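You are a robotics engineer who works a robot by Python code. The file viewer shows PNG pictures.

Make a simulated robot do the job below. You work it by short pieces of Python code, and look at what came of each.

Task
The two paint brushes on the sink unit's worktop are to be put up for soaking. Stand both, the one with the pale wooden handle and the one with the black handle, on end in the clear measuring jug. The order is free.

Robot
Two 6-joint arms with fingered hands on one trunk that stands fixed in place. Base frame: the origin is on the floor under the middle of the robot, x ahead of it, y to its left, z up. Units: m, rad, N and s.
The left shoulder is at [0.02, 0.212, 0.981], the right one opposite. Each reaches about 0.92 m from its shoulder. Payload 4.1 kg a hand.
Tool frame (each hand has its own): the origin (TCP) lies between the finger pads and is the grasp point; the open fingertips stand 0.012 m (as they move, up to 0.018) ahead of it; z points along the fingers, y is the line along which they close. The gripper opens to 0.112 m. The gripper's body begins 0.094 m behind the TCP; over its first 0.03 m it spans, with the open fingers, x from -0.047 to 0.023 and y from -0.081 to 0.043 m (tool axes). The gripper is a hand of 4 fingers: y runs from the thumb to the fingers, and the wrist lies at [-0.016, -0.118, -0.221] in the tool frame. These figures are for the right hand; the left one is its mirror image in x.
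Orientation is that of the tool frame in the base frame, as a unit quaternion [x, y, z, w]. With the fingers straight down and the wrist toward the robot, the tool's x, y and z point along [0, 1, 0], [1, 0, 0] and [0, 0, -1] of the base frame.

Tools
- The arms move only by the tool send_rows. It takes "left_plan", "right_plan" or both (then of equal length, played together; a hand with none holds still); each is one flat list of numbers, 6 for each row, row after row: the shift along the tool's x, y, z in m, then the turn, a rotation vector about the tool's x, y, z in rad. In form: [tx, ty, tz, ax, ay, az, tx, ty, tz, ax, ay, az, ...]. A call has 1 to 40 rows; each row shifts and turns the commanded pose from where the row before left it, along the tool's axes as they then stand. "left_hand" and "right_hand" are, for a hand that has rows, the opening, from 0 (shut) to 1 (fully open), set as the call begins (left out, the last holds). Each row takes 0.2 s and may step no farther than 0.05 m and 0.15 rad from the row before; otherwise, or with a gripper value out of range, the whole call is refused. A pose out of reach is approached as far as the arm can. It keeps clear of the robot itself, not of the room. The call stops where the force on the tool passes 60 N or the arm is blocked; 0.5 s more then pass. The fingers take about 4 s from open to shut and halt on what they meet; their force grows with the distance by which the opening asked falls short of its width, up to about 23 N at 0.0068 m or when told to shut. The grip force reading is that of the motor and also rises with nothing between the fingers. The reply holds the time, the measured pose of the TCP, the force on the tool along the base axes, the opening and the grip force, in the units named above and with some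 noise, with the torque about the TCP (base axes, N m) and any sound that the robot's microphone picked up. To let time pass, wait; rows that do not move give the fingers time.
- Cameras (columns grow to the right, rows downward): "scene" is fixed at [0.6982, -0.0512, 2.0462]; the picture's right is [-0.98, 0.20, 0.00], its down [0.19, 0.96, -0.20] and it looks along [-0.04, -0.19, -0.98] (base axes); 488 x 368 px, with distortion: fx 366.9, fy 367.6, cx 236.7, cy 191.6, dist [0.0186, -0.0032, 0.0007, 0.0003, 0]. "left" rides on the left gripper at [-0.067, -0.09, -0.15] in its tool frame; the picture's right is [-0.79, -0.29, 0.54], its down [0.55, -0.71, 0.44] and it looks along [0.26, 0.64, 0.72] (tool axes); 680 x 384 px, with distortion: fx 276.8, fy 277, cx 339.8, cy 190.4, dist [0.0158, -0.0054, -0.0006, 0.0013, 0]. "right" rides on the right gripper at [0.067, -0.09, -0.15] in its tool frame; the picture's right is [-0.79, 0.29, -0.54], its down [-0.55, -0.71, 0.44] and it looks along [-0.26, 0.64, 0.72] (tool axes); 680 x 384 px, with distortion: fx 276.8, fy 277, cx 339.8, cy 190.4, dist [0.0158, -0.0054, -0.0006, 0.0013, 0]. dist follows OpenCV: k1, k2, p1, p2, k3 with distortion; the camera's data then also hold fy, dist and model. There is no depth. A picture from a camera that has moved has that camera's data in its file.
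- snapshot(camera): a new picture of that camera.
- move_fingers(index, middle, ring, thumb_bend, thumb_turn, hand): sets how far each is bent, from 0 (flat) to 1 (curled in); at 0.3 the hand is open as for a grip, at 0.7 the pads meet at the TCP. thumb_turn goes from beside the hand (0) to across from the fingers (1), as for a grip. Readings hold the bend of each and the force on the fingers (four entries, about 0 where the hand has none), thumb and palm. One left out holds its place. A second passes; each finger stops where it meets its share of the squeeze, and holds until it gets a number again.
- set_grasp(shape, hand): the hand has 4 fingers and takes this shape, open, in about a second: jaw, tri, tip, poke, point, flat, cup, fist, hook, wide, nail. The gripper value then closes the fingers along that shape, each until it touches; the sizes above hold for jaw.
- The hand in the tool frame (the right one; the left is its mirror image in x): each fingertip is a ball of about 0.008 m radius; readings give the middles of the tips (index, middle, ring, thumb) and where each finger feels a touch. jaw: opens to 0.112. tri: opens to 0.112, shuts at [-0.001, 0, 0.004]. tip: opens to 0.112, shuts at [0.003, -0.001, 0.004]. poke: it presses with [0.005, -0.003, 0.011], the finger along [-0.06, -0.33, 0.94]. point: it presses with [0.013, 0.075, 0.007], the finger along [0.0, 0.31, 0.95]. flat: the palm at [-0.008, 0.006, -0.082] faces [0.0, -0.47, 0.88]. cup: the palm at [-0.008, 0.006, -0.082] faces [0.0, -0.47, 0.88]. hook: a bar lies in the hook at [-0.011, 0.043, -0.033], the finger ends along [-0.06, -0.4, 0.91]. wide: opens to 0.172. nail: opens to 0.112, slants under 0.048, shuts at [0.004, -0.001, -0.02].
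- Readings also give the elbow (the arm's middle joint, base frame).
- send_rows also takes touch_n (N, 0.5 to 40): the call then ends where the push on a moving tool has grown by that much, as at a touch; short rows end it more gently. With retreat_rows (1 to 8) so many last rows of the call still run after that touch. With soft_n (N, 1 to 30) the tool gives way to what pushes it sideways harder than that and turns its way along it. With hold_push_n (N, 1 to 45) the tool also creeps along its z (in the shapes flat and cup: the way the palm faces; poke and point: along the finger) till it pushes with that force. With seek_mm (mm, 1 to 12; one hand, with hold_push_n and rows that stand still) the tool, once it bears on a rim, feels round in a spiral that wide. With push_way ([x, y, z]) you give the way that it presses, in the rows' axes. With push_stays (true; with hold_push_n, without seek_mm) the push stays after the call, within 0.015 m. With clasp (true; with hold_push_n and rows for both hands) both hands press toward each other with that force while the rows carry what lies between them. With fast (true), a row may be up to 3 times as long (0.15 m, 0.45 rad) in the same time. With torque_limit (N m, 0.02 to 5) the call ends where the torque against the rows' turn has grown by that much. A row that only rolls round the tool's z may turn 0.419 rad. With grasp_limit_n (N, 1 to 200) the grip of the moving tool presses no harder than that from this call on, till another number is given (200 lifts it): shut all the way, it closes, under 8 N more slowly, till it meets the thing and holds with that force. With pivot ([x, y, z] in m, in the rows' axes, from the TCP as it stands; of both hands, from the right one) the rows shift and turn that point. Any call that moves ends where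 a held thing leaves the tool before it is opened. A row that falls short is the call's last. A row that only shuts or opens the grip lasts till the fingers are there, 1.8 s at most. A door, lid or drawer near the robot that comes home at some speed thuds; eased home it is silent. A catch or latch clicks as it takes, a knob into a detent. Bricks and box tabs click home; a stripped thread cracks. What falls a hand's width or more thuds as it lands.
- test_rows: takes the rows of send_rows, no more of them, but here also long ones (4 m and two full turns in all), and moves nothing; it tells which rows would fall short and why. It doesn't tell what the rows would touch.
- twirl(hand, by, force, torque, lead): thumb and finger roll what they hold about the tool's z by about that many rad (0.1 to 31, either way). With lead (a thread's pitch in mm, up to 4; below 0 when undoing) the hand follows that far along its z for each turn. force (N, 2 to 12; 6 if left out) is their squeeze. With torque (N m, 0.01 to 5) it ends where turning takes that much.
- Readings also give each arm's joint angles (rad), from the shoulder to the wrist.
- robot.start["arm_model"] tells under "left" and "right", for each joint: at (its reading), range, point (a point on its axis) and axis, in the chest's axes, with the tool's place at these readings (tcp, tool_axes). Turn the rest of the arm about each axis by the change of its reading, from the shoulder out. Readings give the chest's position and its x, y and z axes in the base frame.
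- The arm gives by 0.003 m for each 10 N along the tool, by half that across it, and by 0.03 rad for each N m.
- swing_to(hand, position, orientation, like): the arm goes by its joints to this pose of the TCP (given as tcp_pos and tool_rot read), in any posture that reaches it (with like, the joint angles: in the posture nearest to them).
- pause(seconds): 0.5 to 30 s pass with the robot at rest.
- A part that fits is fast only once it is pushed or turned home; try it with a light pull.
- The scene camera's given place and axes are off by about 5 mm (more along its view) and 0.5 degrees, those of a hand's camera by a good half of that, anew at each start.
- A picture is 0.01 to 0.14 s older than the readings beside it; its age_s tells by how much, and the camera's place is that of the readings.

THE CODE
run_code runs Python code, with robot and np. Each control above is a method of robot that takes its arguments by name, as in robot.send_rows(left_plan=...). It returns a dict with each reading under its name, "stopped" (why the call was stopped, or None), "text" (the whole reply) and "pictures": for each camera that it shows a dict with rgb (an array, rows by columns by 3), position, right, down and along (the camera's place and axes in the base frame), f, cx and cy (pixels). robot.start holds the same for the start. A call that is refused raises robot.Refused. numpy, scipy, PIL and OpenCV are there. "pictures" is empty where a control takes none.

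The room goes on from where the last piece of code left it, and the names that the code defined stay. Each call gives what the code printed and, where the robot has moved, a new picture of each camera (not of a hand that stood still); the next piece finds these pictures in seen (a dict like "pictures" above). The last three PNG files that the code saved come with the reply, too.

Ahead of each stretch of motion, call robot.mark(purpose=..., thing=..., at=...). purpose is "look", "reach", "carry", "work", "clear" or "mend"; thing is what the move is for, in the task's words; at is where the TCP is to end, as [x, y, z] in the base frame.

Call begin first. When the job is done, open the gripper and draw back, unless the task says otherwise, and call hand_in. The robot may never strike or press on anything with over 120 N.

Request:
begin()

```text
The code runs in /workdir/runs/start0.
t: 0.0
left_tcp_pos: [0.3194, 0.0372, 1.2521]
left_tool_rot: [0.82, 0.573, 0.0, 0.0]
left_contact_force: [-0.3, -0.5, -0.2]
left_torque: [-0.01, 0.02, -0.03]
left_grip_width: 0.1115
left_gripper_force: 0.0
left_shape: jaw
left_bend: [0.3, 0.3, 0.3, 0.3, 0.97]
left_finger forces: [0.0, 0.1, 0.0, 0.1, 0.1, 0.0]
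left_fingertips: [[-0.0114, 0.0626, 0.0043], [0.0108, 0.0647, 0.0032], [0.0343, 0.0644, -0.0001], [-0.0002, -0.0631, 0.0021]]
left_joint angles: [-1.119, 0.042, 0.0, 1.6, -0.593, 1.335, 0.754]
left_elbow: [0.0427, 0.2946, 1.3448]
right_tcp_pos: [0.3046, -0.3486, 1.2581]
right_tool_rot: [0.819, 0.573, 0.001, 0.0]
right_contact_force: [0.5, -0.1, -0.2]
right_torque: [0.01, 0.03, 0.02]
right_grip_width: 0.1119
right_gripper_force: 0.2
right_shape: jaw
right_bend: [0.3, 0.3, 0.3, 0.3, 0.97]
right_finger forces: [0.0, 0.0, 0.0, 0.0, 0.0, 0.0]
right_fingertips: [[0.0121, 0.0631, 0.004], [-0.011, 0.0636, 0.0042], [-0.0339, 0.0646, -0.0002], [-0.0004, -0.064, 0.0024]]
right_joint angles: [-0.618, -0.311, 0.0, 1.655, -0.789, 1.539, 0.773]
right_elbow: [-0.0442, -0.3802, 1.3053]
chest position: [0.0007, -0.001, 0.9804]
chest axes: [[1.0, 0.0, 0.0], [0.0, 1.0, 0.0], [0.0, 0.0, 1.0]]
at 0 s; pictures: scene, right, left
```

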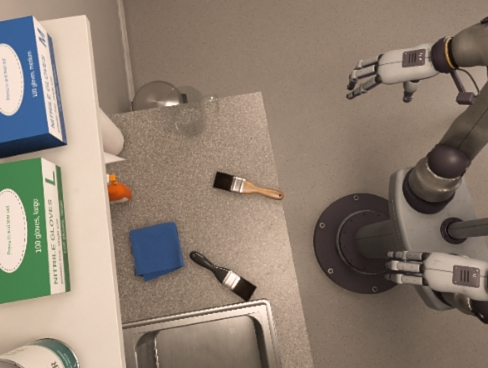

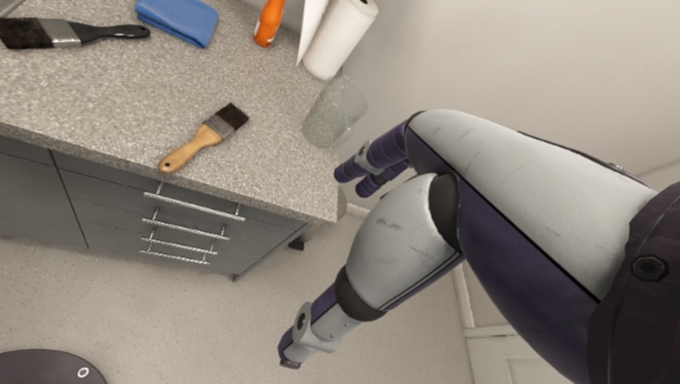

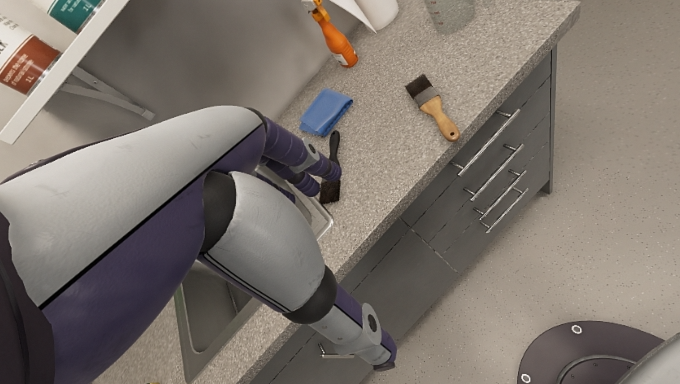

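```python
import cv2, pickle
from PIL import Image
S=robot.start
print(S.keys())
for k,p in S['pictures'].items():
    print(k,{a:(b if a!='rgb' else b.shape) for a,b in p.items()})
print(S['arm_model'])
def up(p,box,s,name):
    x0,y0,x1,y1=box
    im=cv2.resize(np.array(p['rgb'])[y0:y1,x0:x1],None,fx=s,fy=s,interpolation=cv2.INTER_CUBIC)
    Image.fromarray(im).save(name)
P=S['pictures']
up(P['scene'],(90,60,330,330),4,'a.png')
up(P['right'],(0,0,400,240),3,'b.png')
up(P['left'],(260,0,600,240),3,'c.png')
```

```text
dict_keys(['stopped', 'text', 't', 'left_tcp_pos', 'left_tool_rot', 'left_contact_force', 'left_torque', 'left_grip_width', 'left_gripper_force', 'left_shape', 'left_bend', 'left_finger forces', 'left_fingertips', 'left_joint angles', 'left_elbow', 'right_tcp_pos', 'right_tool_rot', 'right_contact_force', 'right_torque', 'right_grip_width', 'right_gripper_force', 'right_shape', 'right_bend', 'right_finger forces', 'right_fingertips', 'right_joint angles', 'right_elbow', 'chest position', 'chest axes', 'pictures', 'arm_model'])
scene {'position': array([ 0.6982, -0.0512,  2.0462]), 'right': array([-0.9803,  0.1976,  0.    ]), 'down': array([ 0.1938,  0.9614, -0.1953]), 'along': array([-0.0386, -0.1914, -0.9808]), 'f': 366.9, 'cx': 236.7, 'cy': 191.6, 'fy': 367.6, 'dist': array([ 0.0186, -0.0032,  0.0007,  0.0003,  0.    ]), 'model': 'radial', 'age_s': 0.061, 'rgb': (368, 488, 3)}
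right {'position': array([ 0.2446, -0.256 ,  1.4083]), 'right': array([-0.0015, -0.842 ,  0.5394]), 'down': array([-0.8566, -0.2773, -0.4352]), 'along': array([ 0.5161, -0.4628, -0.7208]), 'f': 276.8, 'cx': 339.8, 'cy': 190.4, 'fy': 277.0, 'dist': array([ 0.0158, -0.0054, -0.0006,  0.0013,  0.    ]), 'model': 'radial', 'age_s': 0.038, 'rgb': (384, 680, 3)}
left {'position': array([0.2124, 0.0047, 1.4015]), 'right': array([-0.5413, -0.6457, -0.5386]), 'down': array([-0.4775,  0.7633, -0.4353]), 'along': array([ 0.6922,  0.0215, -0.7214]), 'f': 276.8, 'cx': 339.8, 'cy': 190.4, 'fy': 277.0, 'dist': array([ 0.0158, -0.0054, -0.0006,  0.0013,  0.    ]), 'model': 'radial', 'age_s': 0.034, 'rgb': (384, 680, 3)}
{'left': {'at': [-1.11928, 0.04119, 0.0, 1.60099, -0.59289, 1.33553, 0.75328], 'range': [[-2.25147, 2.25147], [-1.46608, 2.05949], [0.0, 0.0], [0.03491, 2.56563], [-2.86234, 2.86234], [-2.00713, 2.00713], [-3.00197, 3.00197]], 'point': [[0.02, 0.1566, -0.1514], [0.02, 0.2119, 0.0], [0.022, 0.2463, 0.1062], [0.0425, 0.2953, 0.3639], [0.0828, 0.2276, 0.4204], [0.2136, 0.0931, 0.4921], [0.2532, 0.0786, 0.4362]], 'axis': [[0.0, 0.3429, 0.9394], [0.8998, 0.4099, -0.1496], [0.0, 0.0, 0.0], [0.8998, 0.4099, -0.1496], [-0.4352, 0.8676, -0.2407], [0.7637, 0.4973, 0.4117], [-0.5652, 0.2067, 0.7986]], 'slides': [False, False, False, False, False, False, False], 'tcp': [0.319, 0.037, 0.2707], 'tool_axes': [[0.3436, 0.9391, 0.0001], [0.9391, -0.3436, 0.0], [0.0, 0.0001, -1.0]]}, 'right': {'at': [-0.61837, -0.31067, 0.0, 1.6551, -0.78837, 1.53868, 0.77353], 'range': [[-2.25147, 2.25147], [-1.46608, 2.05949], [0.0, 0.0], [0.03491, 2.56563], [-2.86234, 2.86234], [-2.00713, 2.00713], [-3.00197, 3.00197]], 'point': [[0.02, -0.1566, -0.1514], [0.02, -0.2119, 0.0], [-0.0078, -0.267, 0.0931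], [-0.0445, -0.3804, 0.3276], [0.0202, -0.3562, 0.3956], [0.1893, -0.3236, 0.4992], [0.2288, -0.338, 0.4433]], 'axis': [[0.0, 0.3429, -0.9394], [-0.5797, 0.7655, 0.2794], [0.0, 0.0, 0.0], [-0.5797, 0.7655, 0.2794], [0.7941, 0.4536, 0.4046], [-0.2789, 0.8633, -0.4205], [0.5653, -0.2064, -0.7987]], 'slides': [False, False, False, False, False, False, False], 'tcp': [0.3059, -0.3486, 0.2778], 'tool_axes': [[0.3428, 0.9394, -0.0001], [0.9394, -0.3428, 0.0], [-0.0001, -0.0001, -1.0]]}}
at 0 s; pictures: a.png, b.png, c.png
```

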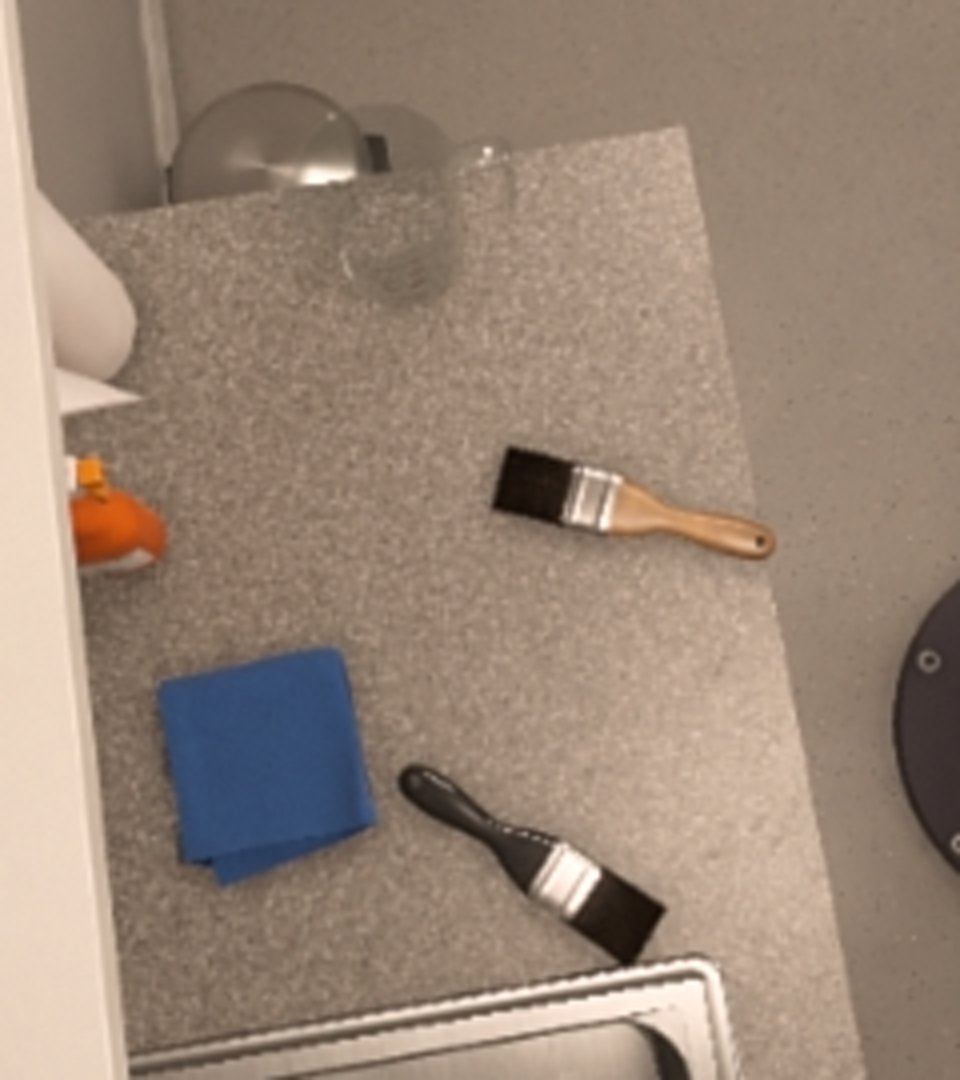

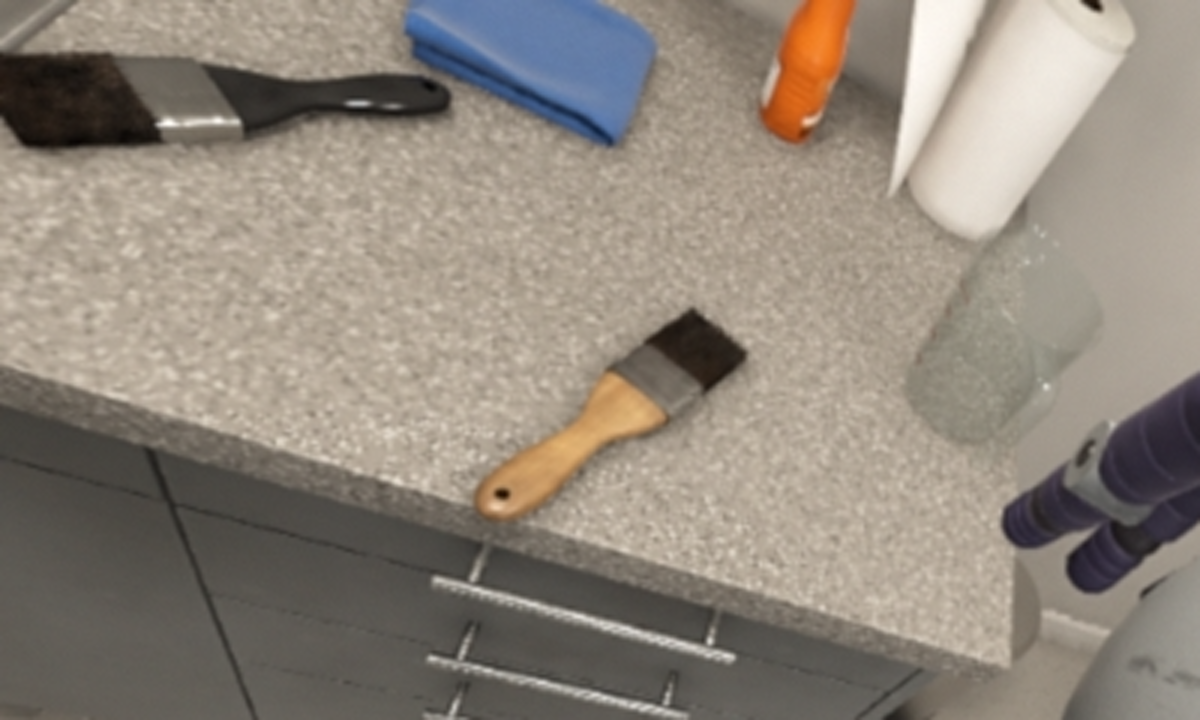

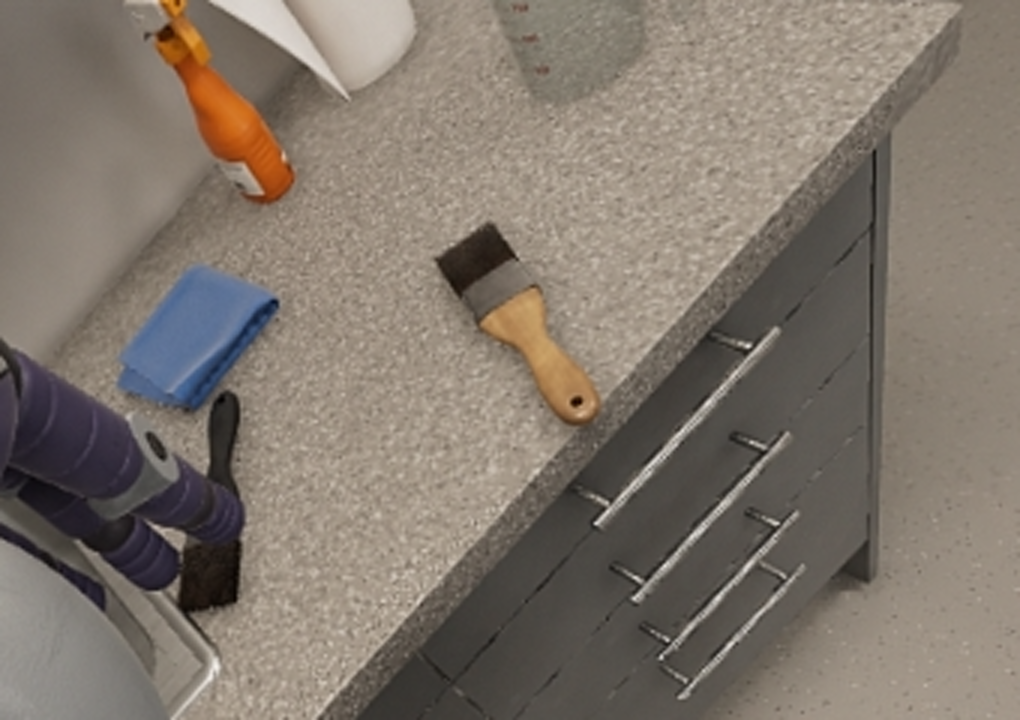

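```python
from scipy.spatial.transform import Rotation as Rot
def ray(p,u,v):
    K=np.array([[p['f'],0,p['cx']],[0,p['fy'],p['cy']],[0,0,1.]])
    x,y=cv2.undistortPoints(np.array([[[u,v]]],float),K,np.array(p['dist'],float))[0,0]
    d=x*p['right']+y*p['down']+p['along']
    return np.array(p['position'],float),d/np.linalg.norm(d)
def proj(p,X):
    X=np.atleast_2d(X)-p['position']
    c=np.stack([X@p['right'],X@p['down'],X@p['along']],1)
    K=np.array([[p['f'],0,p['cx']],[0,p['fy'],p['cy']],[0,0,1.]])
    return cv2.projectPoints(c,np.zeros(3),np.zeros(3),K,np.array(p['dist'],float))[0][:,0]
def tri(obs):
    A=np.zeros((3,3));b=np.zeros(3)
    for p,u,v in obs:
        o,d=ray(p,u,v);M=np.eye(3)-np.outer(d,d);A+=M;b+=M@o
    X=np.linalg.solve(A,b)
    return X.round(4),[ (proj(p,X)[0]-[u,v]).round(1).tolist() for p,u,v in obs]
def onz(p,u,v,z):
    o,d=ray(p,u,v);return (o+d*(z-o[2])/d[2]).round(4)
def px(box,s,u,v): return (box[0]+(u+.5)/s-.5, box[1]+(v+.5)/s-.5)
sc=lambda u,v:(P['scene'],)+px((90,60),4,u,v)
rr=lambda u,v:(P['right'],)+px((0,0),3,u,v)
ll=lambda u,v:(P['left'],)+px((260,0),3,u,v)
print('hole wood',tri([sc(761,541),rr(502,494),ll(577,402)]))
print('corner',tri([sc(685,127),rr(1009,664),ll(960,4)]))
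print('bristle c1',tri([sc(511,447),rr(746,353),ll(490,223)]))
print('bristle c2',tri([sc(493,509),rr(694,309),ll(435,260)]))
print('hole black',tri([sc(414,778),rr(431,88),ll(228,400)]))
def avg(cam,n=8):
    ims=[]
    for i in range(n):
        r=robot.snapshot(camera=cam); p=r['pictures'][cam]; ims.append(np.array(p['rgb'],float))
    q=dict(p);q['rgb']=np.mean(ims,0).round().astype(np.uint8);return q
Q={c:avg(c) for c in ['scene','right','left']}
def upc(p,box,s,name,lo=2,hi=98):
    x0,y0,x1,y1=box
    im=np.array(p['rgb'])[y0:y1,x0:x1].astype(float)
    a,b=np.percentile(im,[lo,hi]);im=np.clip((im-a)/(b-a)*255,0,255).astype(np.uint8)
    Image.fromarray(cv2.resize(im,None,fx=s,fy=s,interpolation=cv2.INTER_CUBIC)).save(name)
upc(Q['scene'],(145,70,235,150),10,'a.png')
upc(Q['right'],(285,60,385,160),9,'b.png',8,92)
up(Q['scene'],(0,0,488,368),2,'c.png')
```

```text
hole wood (array([ 0.5265, -0.2203,  0.9321]), [[0.6, 3.8], [3.9, -0.0], [2.9, -2.6]])
corner (array([ 0.5137, -0.5738,  0.9142]), [[-0.8, 4.4], [4.1, 0.8], [3.0, -2.3]])
bristle c1 (array([ 0.7022, -0.3316,  0.9292]), [[0.4, 4.0], [3.6, -0.1], [2.3, -1.6]])
bristle c2 (array([ 0.725 , -0.2881,  0.9275]), [[0.3, 3.4], [2.7, -0.5], [2.4, -1.5]])
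hole black (array([ 0.8188, -0.097 ,  0.9282]), [[1.1, 3.6], [3.6, 0.7], [1.4, -1.5]])
at 0 s; pictures: a.png, b.png, c.png
```

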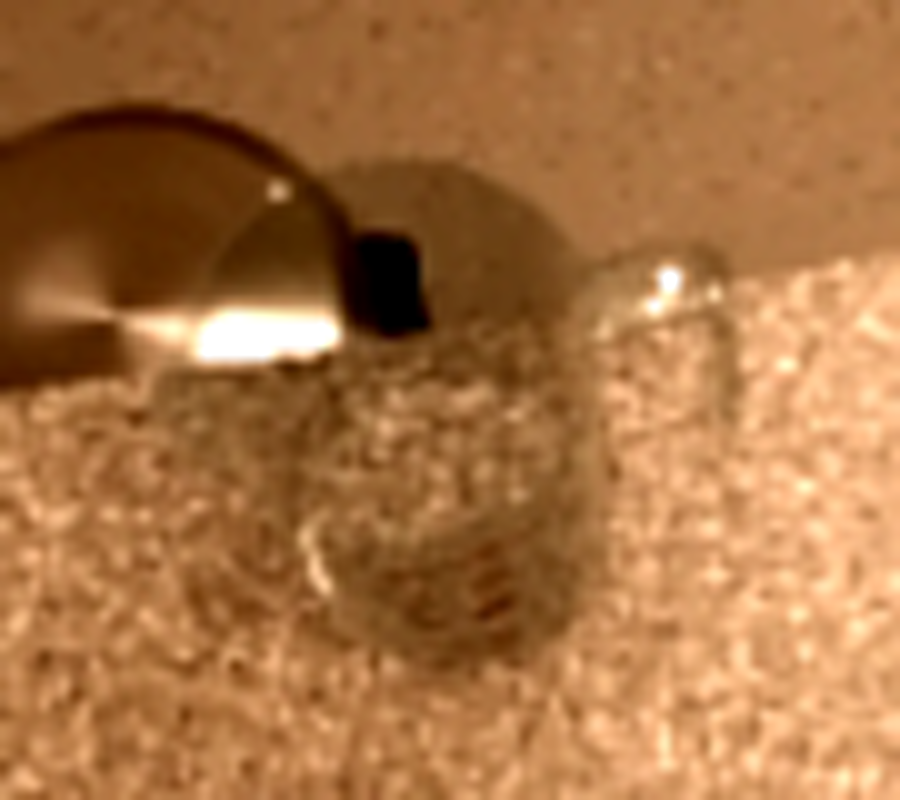

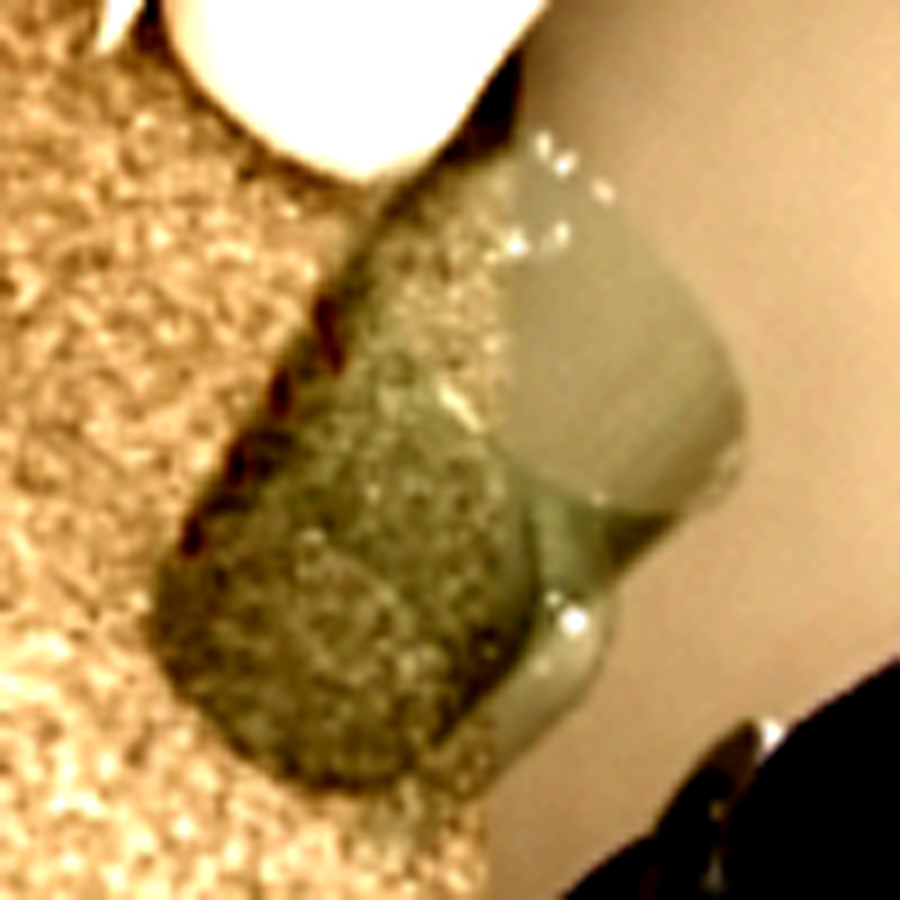

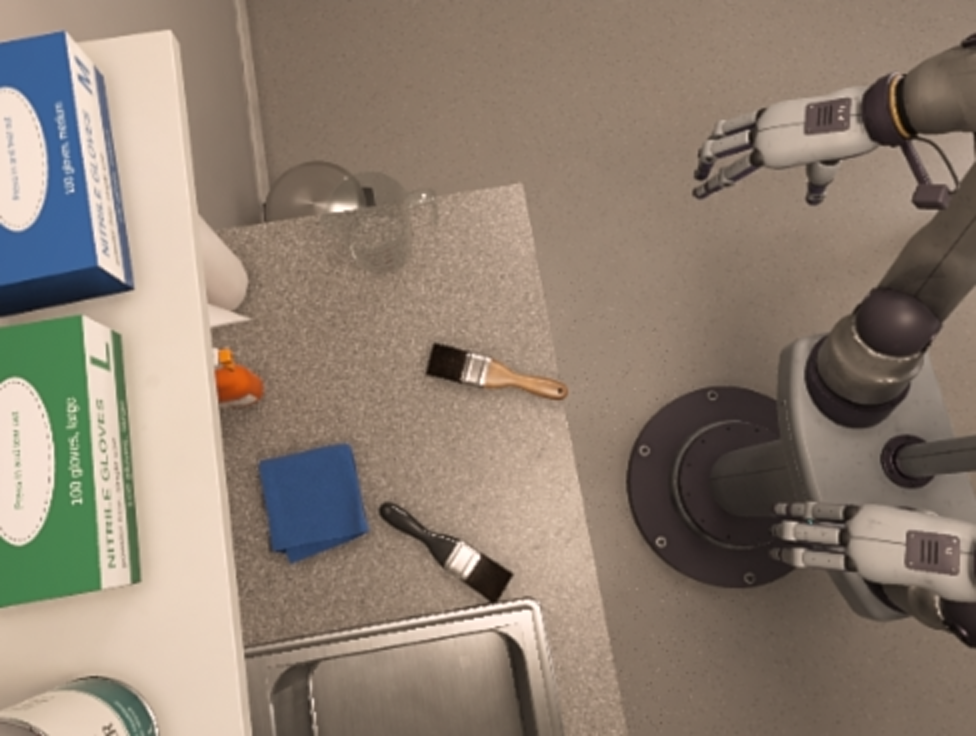

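```python
def pose(r,h): return np.array(r[h+'_tcp_pos']),Rot.from_quat(r[h+'_tool_rot']).as_matrix()
def tips(r,h):
    p,R=pose(r,h);return p+np.array(r[h+'_fingertips'])@R.T
def draw(p,box,s,pts=None,lines=None,name=None,contrast=None):
    x0,y0,x1,y1=box
    im=np.array(p['rgb'])[y0:y1,x0:x1]
    if contrast:
        im=im.astype(float);a,b=np.percentile(im,contrast);im=np.clip((im-a)/(b-a)*255,0,255).astype(np.uint8)
    im=cv2.resize(im,None,fx=s,fy=s,interpolation=cv2.INTER_CUBIC)
    T=lambda X:((proj(p,np.array(X,float))-[x0,y0]+.5)*s-.5)
    if pts is not None:
        for q in T(pts): cv2.circle(im,(int(round(q[0])),int(round(q[1]))),3,(0,255,0),-1)
    for L in (lines or []):
        cv2.polylines(im,[np.round(T(L)*16).astype(np.int32)],False,(255,0,0),1,cv2.LINE_AA,4)
    if name: Image.fromarray(im).save(name)
    return im
a=draw(Q['scene'],(335,40,435,115),8,tips(S,'right'))
b=draw(Q['scene'],(370,235,470,310),8,tips(S,'left'))
Image.fromarray(np.vstack([a,b])).save('a.png')
draw(Q['right'],(0,0,460,384),3,tips(S,'right'),name='b.png')
draw(Q['left'],(240,0,680,384),3,tips(S,'left'),name='c.png');
```

```text
at 0 s; pictures: a.png, b.png, c.png
```

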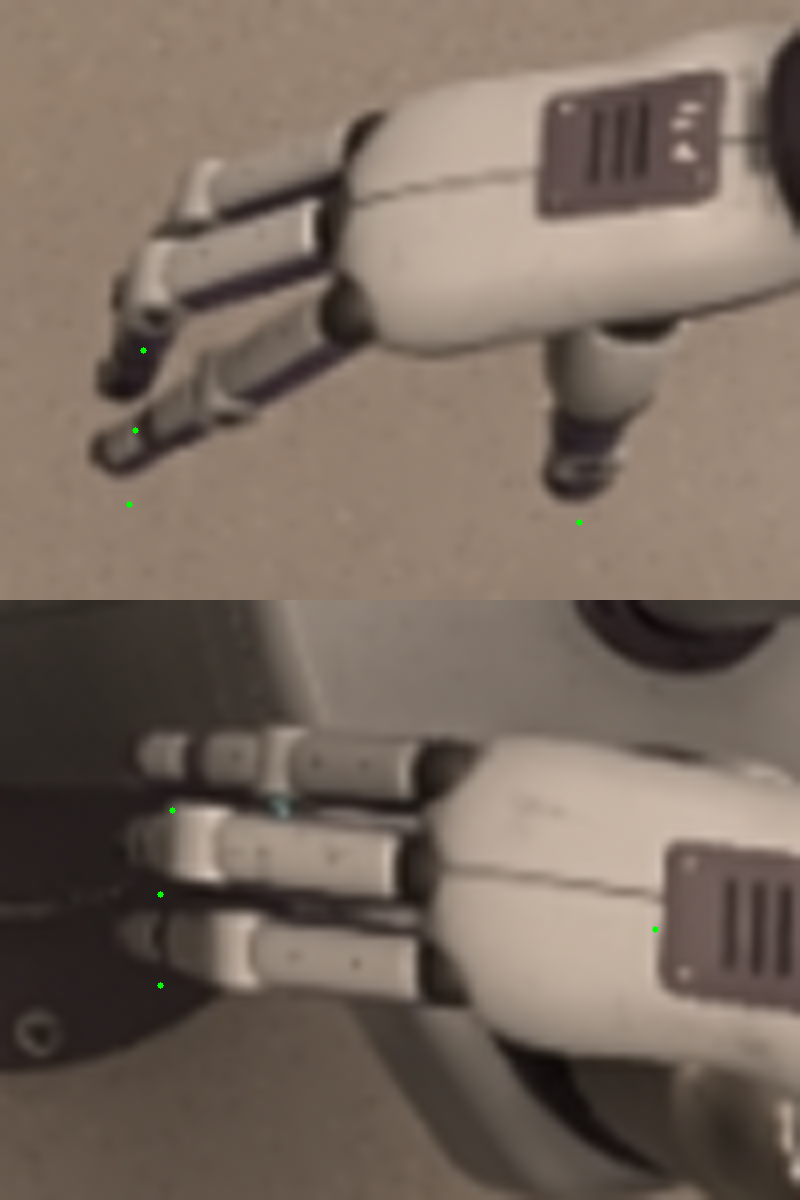

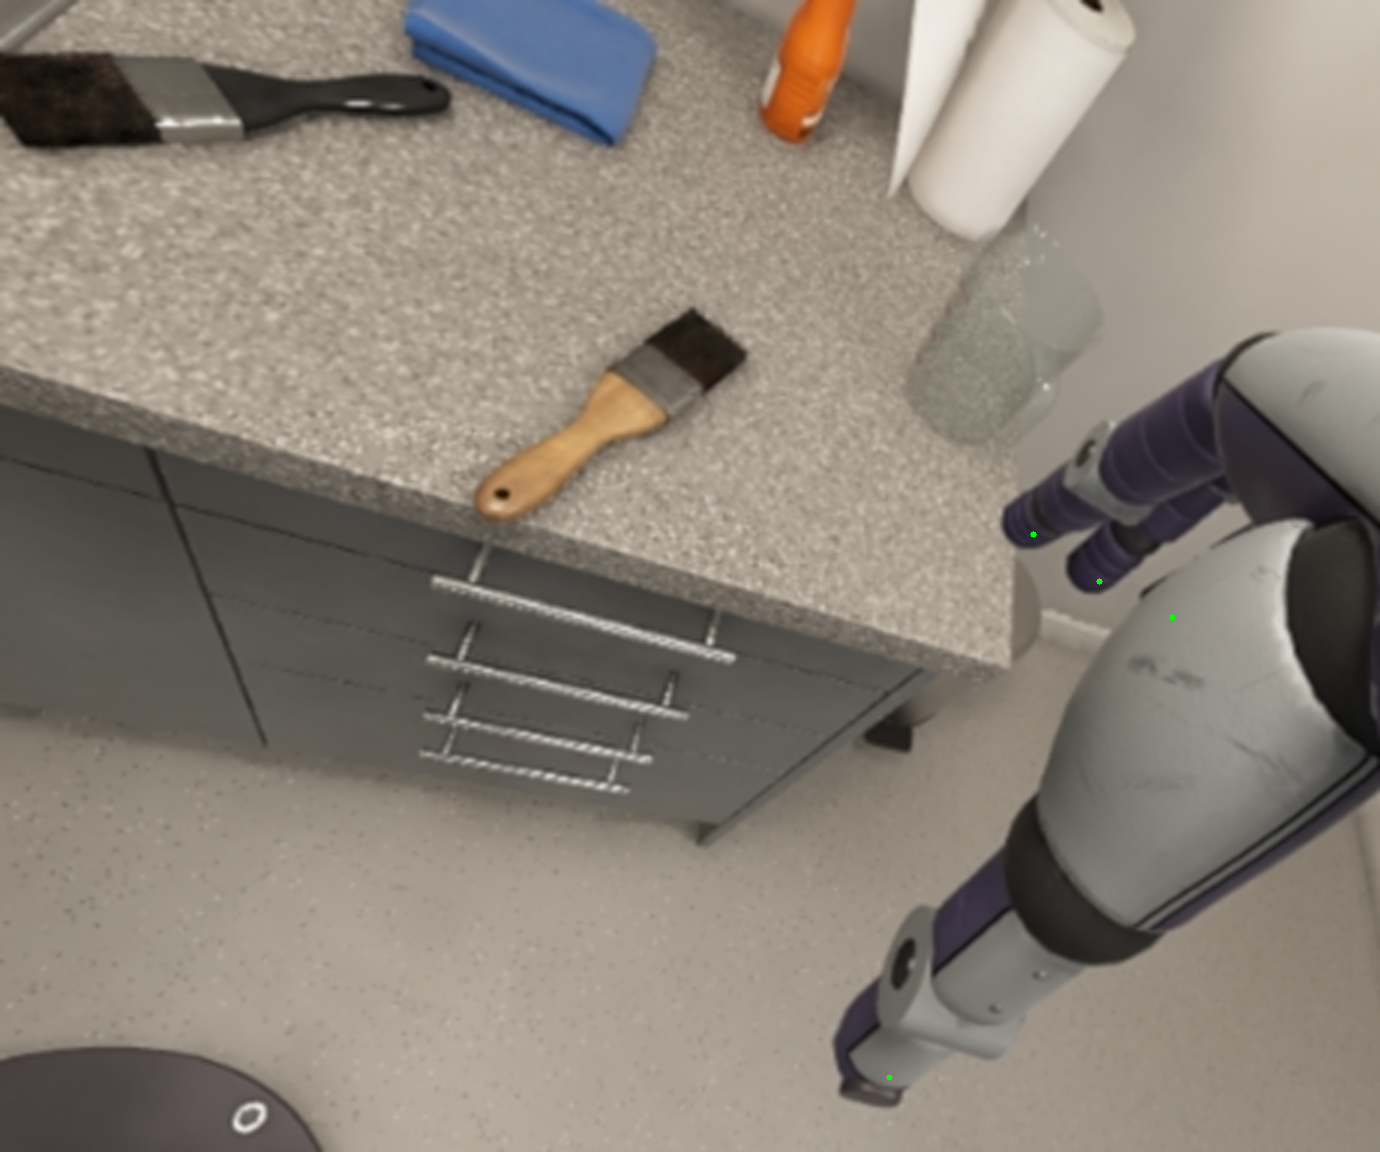

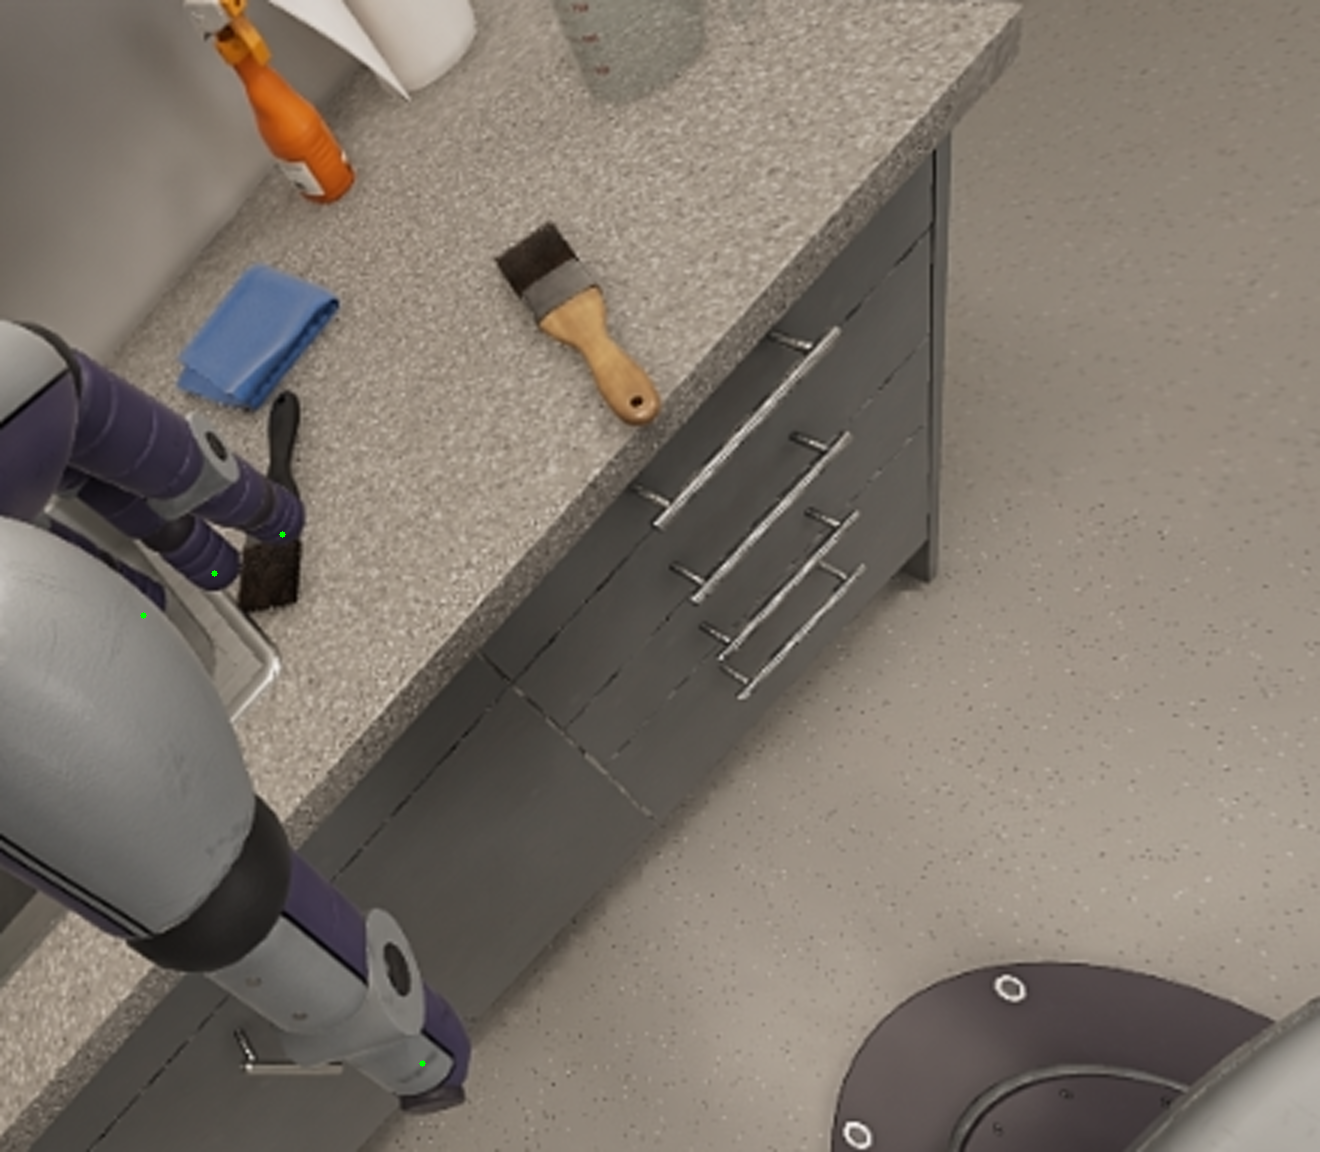

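```python
from scipy.optimize import least_squares
def corr(p,c):
    q=dict(p);A=np.stack([p['right'],p['down'],p['along']],1)
    U,_,Vt=np.linalg.svd(A);A=U@Vt
    q['position']=np.array(p['position'])+A@c[:3]
    B=A@Rot.from_rotvec(c[3:]).as_matrix()
    q['right'],q['down'],q['along']=B.T
    return q
for u,v in [(712,395),(644,451),(661,542),(749,578)]: print(onz(Q['scene'],*px((0,0),2,u,v),0.03))
print(onz(Q['right'],*px((0,0),3,249,1117),0.03),onz(Q['left'],*px((240,0),3,1010,988),0.03),onz(Q['left'],*px((240,0),3,857,1135),0.03))
VIEWS={'s0':('scene',P['scene']),'r0':('right',P['right']),'l0':('left',P['left'])}
s4=lambda u,v:('s0',)+px((90,60),4,u,v)
s2=lambda u,v:('s0',)+px((0,0),2,u,v)
r3=lambda u,v:('r0',)+px((0,0),3,u,v)
l3=lambda u,v:('l0',)+px((260,0),3,u,v)
L3=lambda u,v:('l0',)+px((240,0),3,u,v)
FE={'hw':[s4(761,541),r3(502,494),l3(577,402)],
'corner':[s4(685,127),r3(1009,664),l3(960,4)],
'wc1':[s4(511,447),r3(746,353),l3(490,223)],
'wc2':[s4(493,509),r3(694,309),l3(435,260)],
'hb':[s4(414,778),r3(431,88),l3(228,400)],
'paper':[s4(141,397),r3(889,197),L3(409,100)],
'h1a':[r3(433,581),L3(657,526)],'h1b':[r3(734,659),L3(838,329)],
'h2a':[r3(428,659),L3(695,601)],'h2b':[r3(689,716),L3(849,433)],
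'h3a':[r3(424,715),L3(722,658)],'h3b':[r3(653,760),L3(857,512)],
'h4a':[r3(420,754),L3(741,697)],'h4b':[r3(629,791),L3(863,566)],
'bolt1':[s2(712,395),r3(249,1117),L3(1010,988)],
'bolt2':[s2(644,451),L3(857,1135)],
}
tr,tl=tips(S,'right'),tips(S,'left')
KN=[(tr[0],('s0',)+px((335,40),8,114,451),.7),(tr[1],('s0',)+px((335,40),8,121,377),.7),(tr[3],('s0',)+px((335,40),8,571,474),.9),
(tl[0],('s0',)+px((370,235),8,158,157),.7),(tl[1],('s0',)+px((370,235),8,146,240),.7),(tl[2],('s0',)+px((370,235),8,143,335),.7),
(tr[0],r3(1030,520),1.5),(tr[1],r3(1094,566),1.5),(tl[0],L3(277,515),1.5),(tl[1],L3(213,562),1.5)]
CI={'scene':0,'right':1,'left':2}
def BA(FE,KN,verbose=True):
    names=list(FE)
    X0=np.concatenate([tri([(VIEWS[k][1],u,v) for k,u,v in FE[n]])[0] for n in names])
    sig=np.array([[.005,.005,.01,.009,.009,.009],[.003]*3+[.005]*3,[.003]*3+[.005]*3]).ravel()
    def res(x):
        C=x[:18].reshape(3,6);X=x[18:].reshape(-1,3)
        V={k:corr(p,C[CI[c]]) for k,(c,p) in VIEWS.items()}
        r=[x[:18]/sig]
        for n,Xn in zip(names,X):
            for k,u,v in FE[n]: r.append((proj(V[k],Xn)[0]-[u,v])/.6)
        for Xn,(k,u,v),s in KN: r.append((proj(V[k],Xn)[0]-[u,v])/s)
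        return np.concatenate(r)
    o=least_squares(res,np.concatenate([np.zeros(18),X0]),loss='soft_l1',f_scale=2,x_scale=.005)
    C=o.x[:18].reshape(3,6);X=dict(zip(names,o.x[18:].reshape(-1,3)))
    if verbose:
        print(C.round(4));print('rms',np.sqrt(np.mean(o.fun[18:]**2)),np.abs(o.fun).max())
        for n in names: print(n,X[n].round(4))
    return C,X
C,X=BA(FE,KN)
QC={c:corr(dict(P[c],rgb=Q[c]['rgb']),C[CI[c]]) for c in CI}
```

```text
[-0.0253 -0.2823  0.03  ]
[ 0.1979 -0.1679  0.03  ]
[0.2127 0.0775 0.03  ]
[0.0077 0.2129 0.03  ]
[ 0.2077 -0.1331  0.03  ] [ 0.2117 -0.1384  0.03  ] [0.226  0.1107 0.03  ]
[[ 0.0075 -0.093  -0.0086 -0.1078 -0.008   0.0443]
 [ 0.0027  0.0017 -0.0019 -0.0027 -0.0084  0.0039]
 [-0.0019  0.0029  0.0079 -0.0086  0.0122 -0.0095]]
rms 5.896255993934918 42.19460336711943
hw [ 0.53   -0.2115  0.9189]
corner [ 0.5079 -0.5512  0.9207]
wc1 [ 0.7072 -0.3235  0.916 ]
wc2 [ 0.733  -0.2811  0.9117]
hb [ 0.8423 -0.0822  0.9053]
paper [ 0.9908 -0.427   0.9043]
h1a [ 0.5189 -0.1825  0.8043]
h1b [ 0.5144 -0.3807  0.8015]
h2a [ 0.5144 -0.1828  0.6711]
h2b [ 0.5121 -0.3798  0.6643]
h3a [ 0.5118 -0.1823  0.5384]
h3b [ 0.5087 -0.3771  0.5308]
h4a [ 0.5074 -0.1816  0.4295]
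h4b [ 0.506  -0.376   0.4147]
bolt1 [ 0.2024 -0.1358  0.1699]
bolt2 [ 0.2079  0.1237 -0.325 ]
at 0 s; pictures: none, as the robot has not moved
```

```python
FE['bolt1']=[s2(644,451),r3(249,1117),L3(1010,988)]
FE['bolt2']=[s2(661,542),L3(857,1135)]
C,X=BA(FE,KN)
QC={c:corr(dict(P[c],rgb=Q[c]['rgb']),C[CI[c]]) for c in CI}
def ortho(p,z,xr,yr,res=.0005):
    xs=np.arange(xr[1],xr[0],-res);ys=np.arange(yr[1],yr[0],-res)
    G=np.stack(np.meshgrid(xs,ys,indexing='ij'),-1);G=np.concatenate([G,np.full(G.shape[:2]+(1,),z)],-1)
    uv=proj(p,G.reshape(-1,3)).reshape(G.shape[0],G.shape[1],2).astype(np.float32)
    im=cv2.remap(np.array(p['rgb']),uv[...,0],uv[...,1],cv2.INTER_CUBIC)
    for x in np.arange(np.ceil(xr[0]/.05)*.05,xr[1],.05):
        i=int(round((xr[1]-x)/res));cv2.putText(im,'%.2f'%x,(0,i),0,.4,(0,255,0),1)
        for y in np.arange(np.ceil(yr[0]/.05)*.05,yr[1],.05):
            j=int(round((yr[1]-y)/res));cv2.drawMarker(im,(j,i),(0,255,0),cv2.MARKER_CROSS,7,1)
    for y in np.arange(np.ceil(yr[0]/.05)*.05,yr[1],.05):
        j=int(round((yr[1]-y)/res));cv2.putText(im,'%.2f'%y,(j-15,12),0,.4,(0,255,0),1)
    return im
for c,n in zip(['scene','right','left'],'abc'):
    Image.fromarray(ortho(QC[c],X['hw'][2]-.005,(.48,.92),(-.62,.14),.0006)).save(n+'.png')
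```

```text
[[ 0.0022  0.      0.0003 -0.016   0.0016  0.0024]
 [ 0.0003  0.0036 -0.0052 -0.0005  0.0024  0.001 ]
 [-0.0001  0.0033  0.0001 -0.0019  0.0062  0.0032]]
rms 0.5796512902238877 2.6135889195146453
hw [ 0.5254 -0.2141  0.9241]
corner [ 0.5087 -0.5658  0.9119]
wc1 [ 0.7005 -0.3262  0.9233]
wc2 [ 0.7243 -0.2832  0.9208]
hb [ 0.8202 -0.09    0.922 ]
paper [ 0.9803 -0.4262  0.9159]
h1a [ 0.5211 -0.1855  0.7982]
h1b [ 0.5149 -0.3863  0.7963]
h2a [ 0.5203 -0.1865  0.6556]
h2b [ 0.5167 -0.3884  0.649 ]
h3a [ 0.5213 -0.1867  0.511 ]
h3b [ 0.5171 -0.3885  0.5027]
h4a [ 0.5198 -0.1865  0.3901]
h4b [ 0.5178 -0.3897  0.3733]
bolt1 [ 0.2022 -0.1345  0.0353]
bolt2 [0.2167 0.1123 0.037 ]
at 0 s; pictures: a.png, b.png, c.png
```

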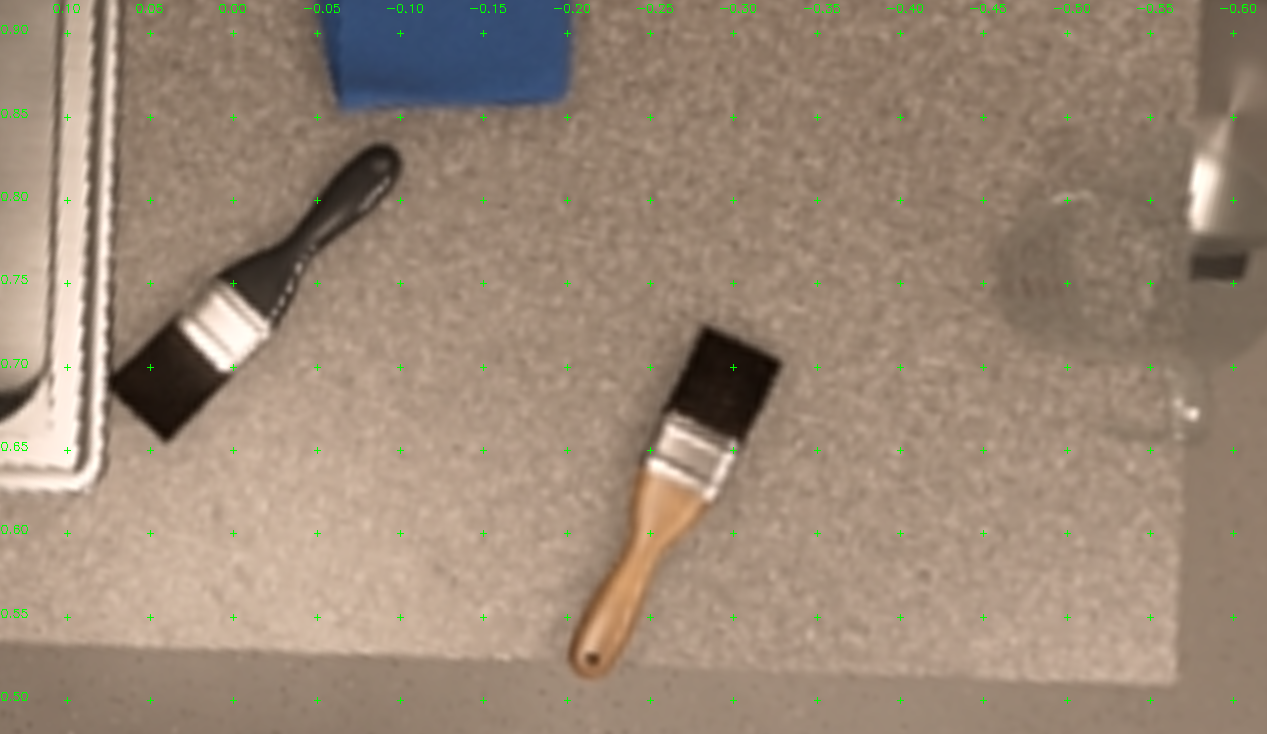

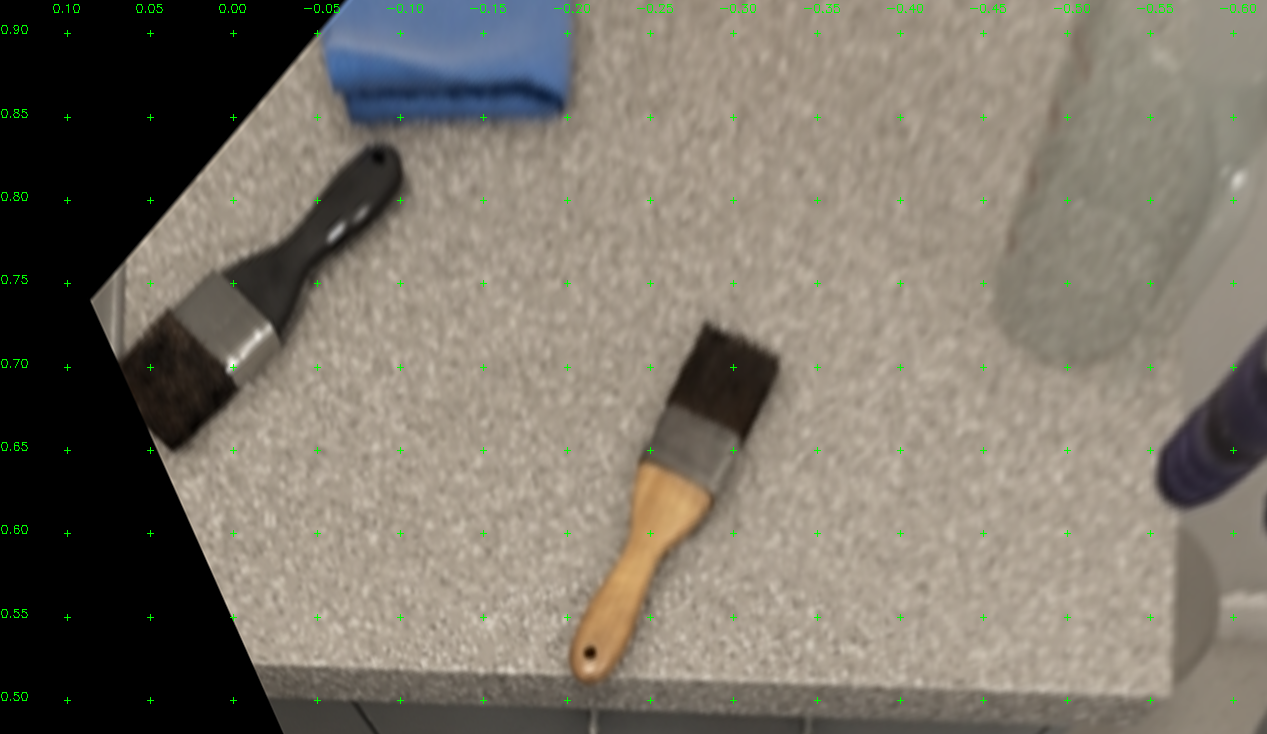

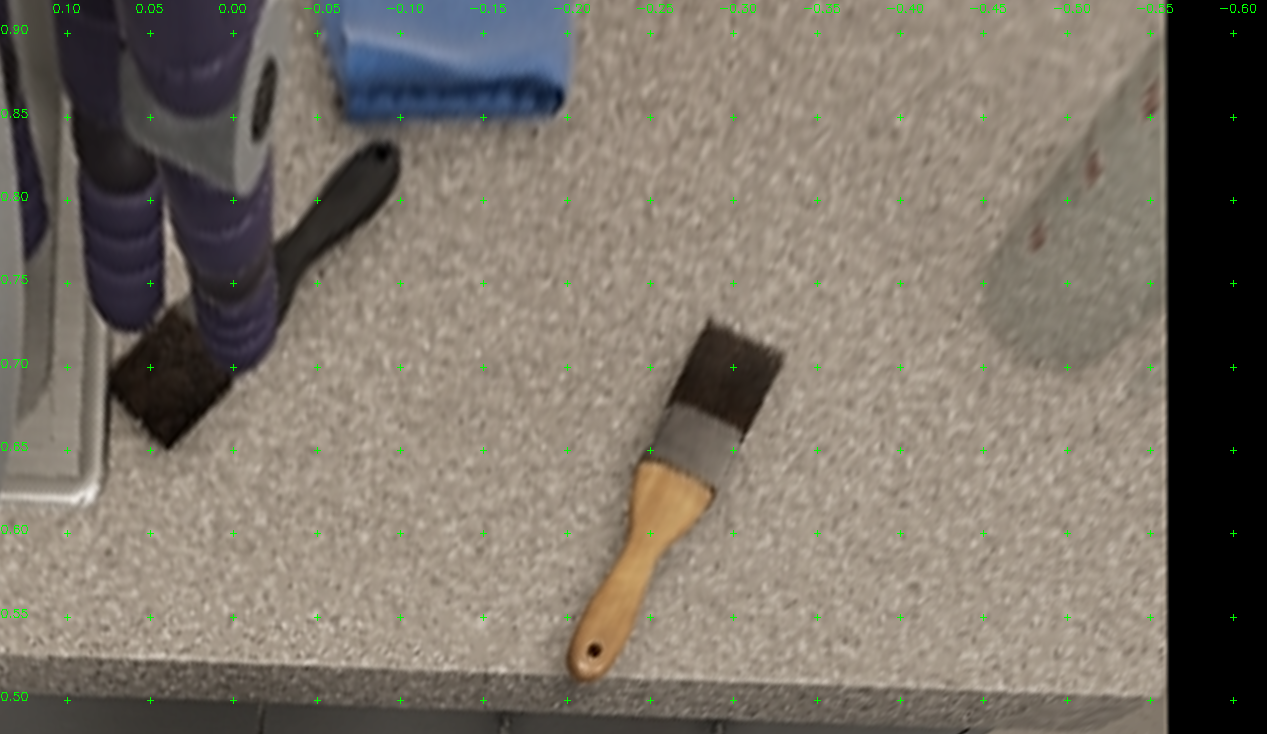

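```python
def orth(p,z,xr,yr,res=.001):
    xs=np.arange(xr[1],xr[0],-res);ys=np.arange(yr[1],yr[0],-res)
    G=np.stack(np.meshgrid(xs,ys,indexing='ij'),-1);G=np.concatenate([G,np.full(G.shape[:2]+(1,),z)],-1)
    uv=proj(p,G.reshape(-1,3)).reshape(G.shape[0],G.shape[1],2).astype(np.float32)
    g=cv2.remap(np.array(p['rgb']).mean(2).astype(np.float32),uv[...,0],uv[...,1],cv2.INTER_CUBIC)
    return cv2.GaussianBlur(g,(0,0),1.5)-cv2.GaussianBlur(g,(0,0),6)
for xr,yr in [((.56,.68),(-.18,-.05)),((.54,.68),(-.5,-.35)),((.75,.88),(-.42,-.25))]:
  for z in [.90,.905,.91,.915]:
    a=orth(QC['scene'],z,xr,yr);out=[]
    for c in ['right','left']:
        b=orth(QC[c],z,xr,yr)[20:-20,20:-20]
        m=cv2.matchTemplate(a,b,cv2.TM_CCOEFF_NORMED);i=np.unravel_index(m.argmax(),m.shape)
        out.append((c,int(i[0])-20,int(i[1])-20,round(float(m.max()),2)))
    print(xr,yr,z,out)
def circ(c,r,z): t=np.linspace(0,2*np.pi,120);return np.stack([c[0]+r*np.cos(t),c[1]+r*np.sin(t),np.full_like(t,z)],1)
rimS=[px((145,70),10,u,v) for u,v in [(330,168),(410,158),(500,185),(565,245),(215,270),(260,210),(420,545),(520,505)]]
rimR=[px((285,60),9,u,v) for u,v in [(750,420),(725,340),(660,250),(600,505),(680,505),(530,475),(455,405),(735,470)]]
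botS=[px((145,70),10,u,v) for u,v in [(460,675),(380,650),(550,640),(600,560),(325,595)]]
botR=[px((285,60),9,u,v) for u,v in [(148,620),(175,695),(240,755),(330,793),(410,780)]]
def dist(p,Cc,pts):
    t=np.linspace(0,2*np.pi,1500);q=proj(p,np.stack([Cc[0]+Cc[2]*np.cos(t),Cc[1]+Cc[2]*np.sin(t),np.full_like(t,Cc[3])],1)).astype(np.float32)
    return [cv2.pointPolygonTest(q.reshape(-1,1,2),(float(u),float(v)),True) for u,v in pts]
def f(x):
    return np.array(dist(QC['scene'],[x[0],x[1],x[2],x[3]],rimS)+dist(QC['right'],[x[0],x[1],x[2],x[3]],rimR)+dist(QC['scene'],[x[0],x[1],x[4],.908],botS)+dist(QC['right'],[x[0],x[1],x[4],.908],botR))
o=least_squares(f,[.76,-.51,.055,1.05,.05],diff_step=1e-3);J=o.x;print(J,o.fun.round(1))
ls=[circ(J,J[2],J[3]),circ(J,J[4],.908)]
draw(QC['scene'],(145,70,235,150),9,lines=ls,name='a.png',contrast=[2,98])
draw(QC['right'],(285,60,385,160),8,lines=ls,name='b.png',contrast=[8,92])
draw(QC['left'],(0,0,520,170),3,lines=ls,name='c.png');
```

```text
(0.56, 0.68) (-0.18, -0.05) 0.9 [('right', 7, 3, 0.92), ('left', 9, -2, 0.9)]
(0.56, 0.68) (-0.18, -0.05) 0.905 [('right', 3, 1, 0.93), ('left', 5, -1, 0.91)]
(0.56, 0.68) (-0.18, -0.05) 0.91 [('right', -1, 0, 0.93), ('left', 0, 0, 0.91)]
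(0.56, 0.68) (-0.18, -0.05) 0.915 [('right', -5, -2, 0.94), ('left', -4, 1, 0.92)]
(0.54, 0.68) (-0.5, -0.35) 0.9 [('right', 8, 1, 0.93), ('left', 9, -5, 0.89)]
(0.54, 0.68) (-0.5, -0.35) 0.905 [('right', 4, 1, 0.94), ('left', 5, -2, 0.89)]
(0.54, 0.68) (-0.5, -0.35) 0.91 [('right', 0, 1, 0.94), ('left', 0, 1, 0.9)]
(0.54, 0.68) (-0.5, -0.35) 0.915 [('right', -4, 1, 0.93), ('left', -4, 4, 0.89)]
(0.75, 0.88) (-0.42, -0.25) 0.9 [('right', 9, 2, 0.9), ('left', 10, -3, 0.87)]
(0.75, 0.88) (-0.42, -0.25) 0.905 [('right', 4, 1, 0.92), ('left', 5, -1, 0.88)]
(0.75, 0.88) (-0.42, -0.25) 0.91 [('right', -1, 1, 0.91), ('left', -1, 1, 0.88)]
(0.75, 0.88) (-0.42, -0.25) 0.915 [('right', -6, 0, 0.91), ('left', -6, 3, 0.87)]
[ 0.75605115 -0.5066638   0.05866451  1.05407426  0.04756262] [-0.1 -0.   0.2  0.3  0.4  0.1 -0.3 -0.3 -0.4 -0.4 -0.3 -0.2  0.9 -0.7
 -0.   0.4 -0.   0.4  0.1  0.1  0.1  0.1 -0.1  0.4  0.2 -1. ]
at 0 s; pictures: a.png, b.png, c.png
```

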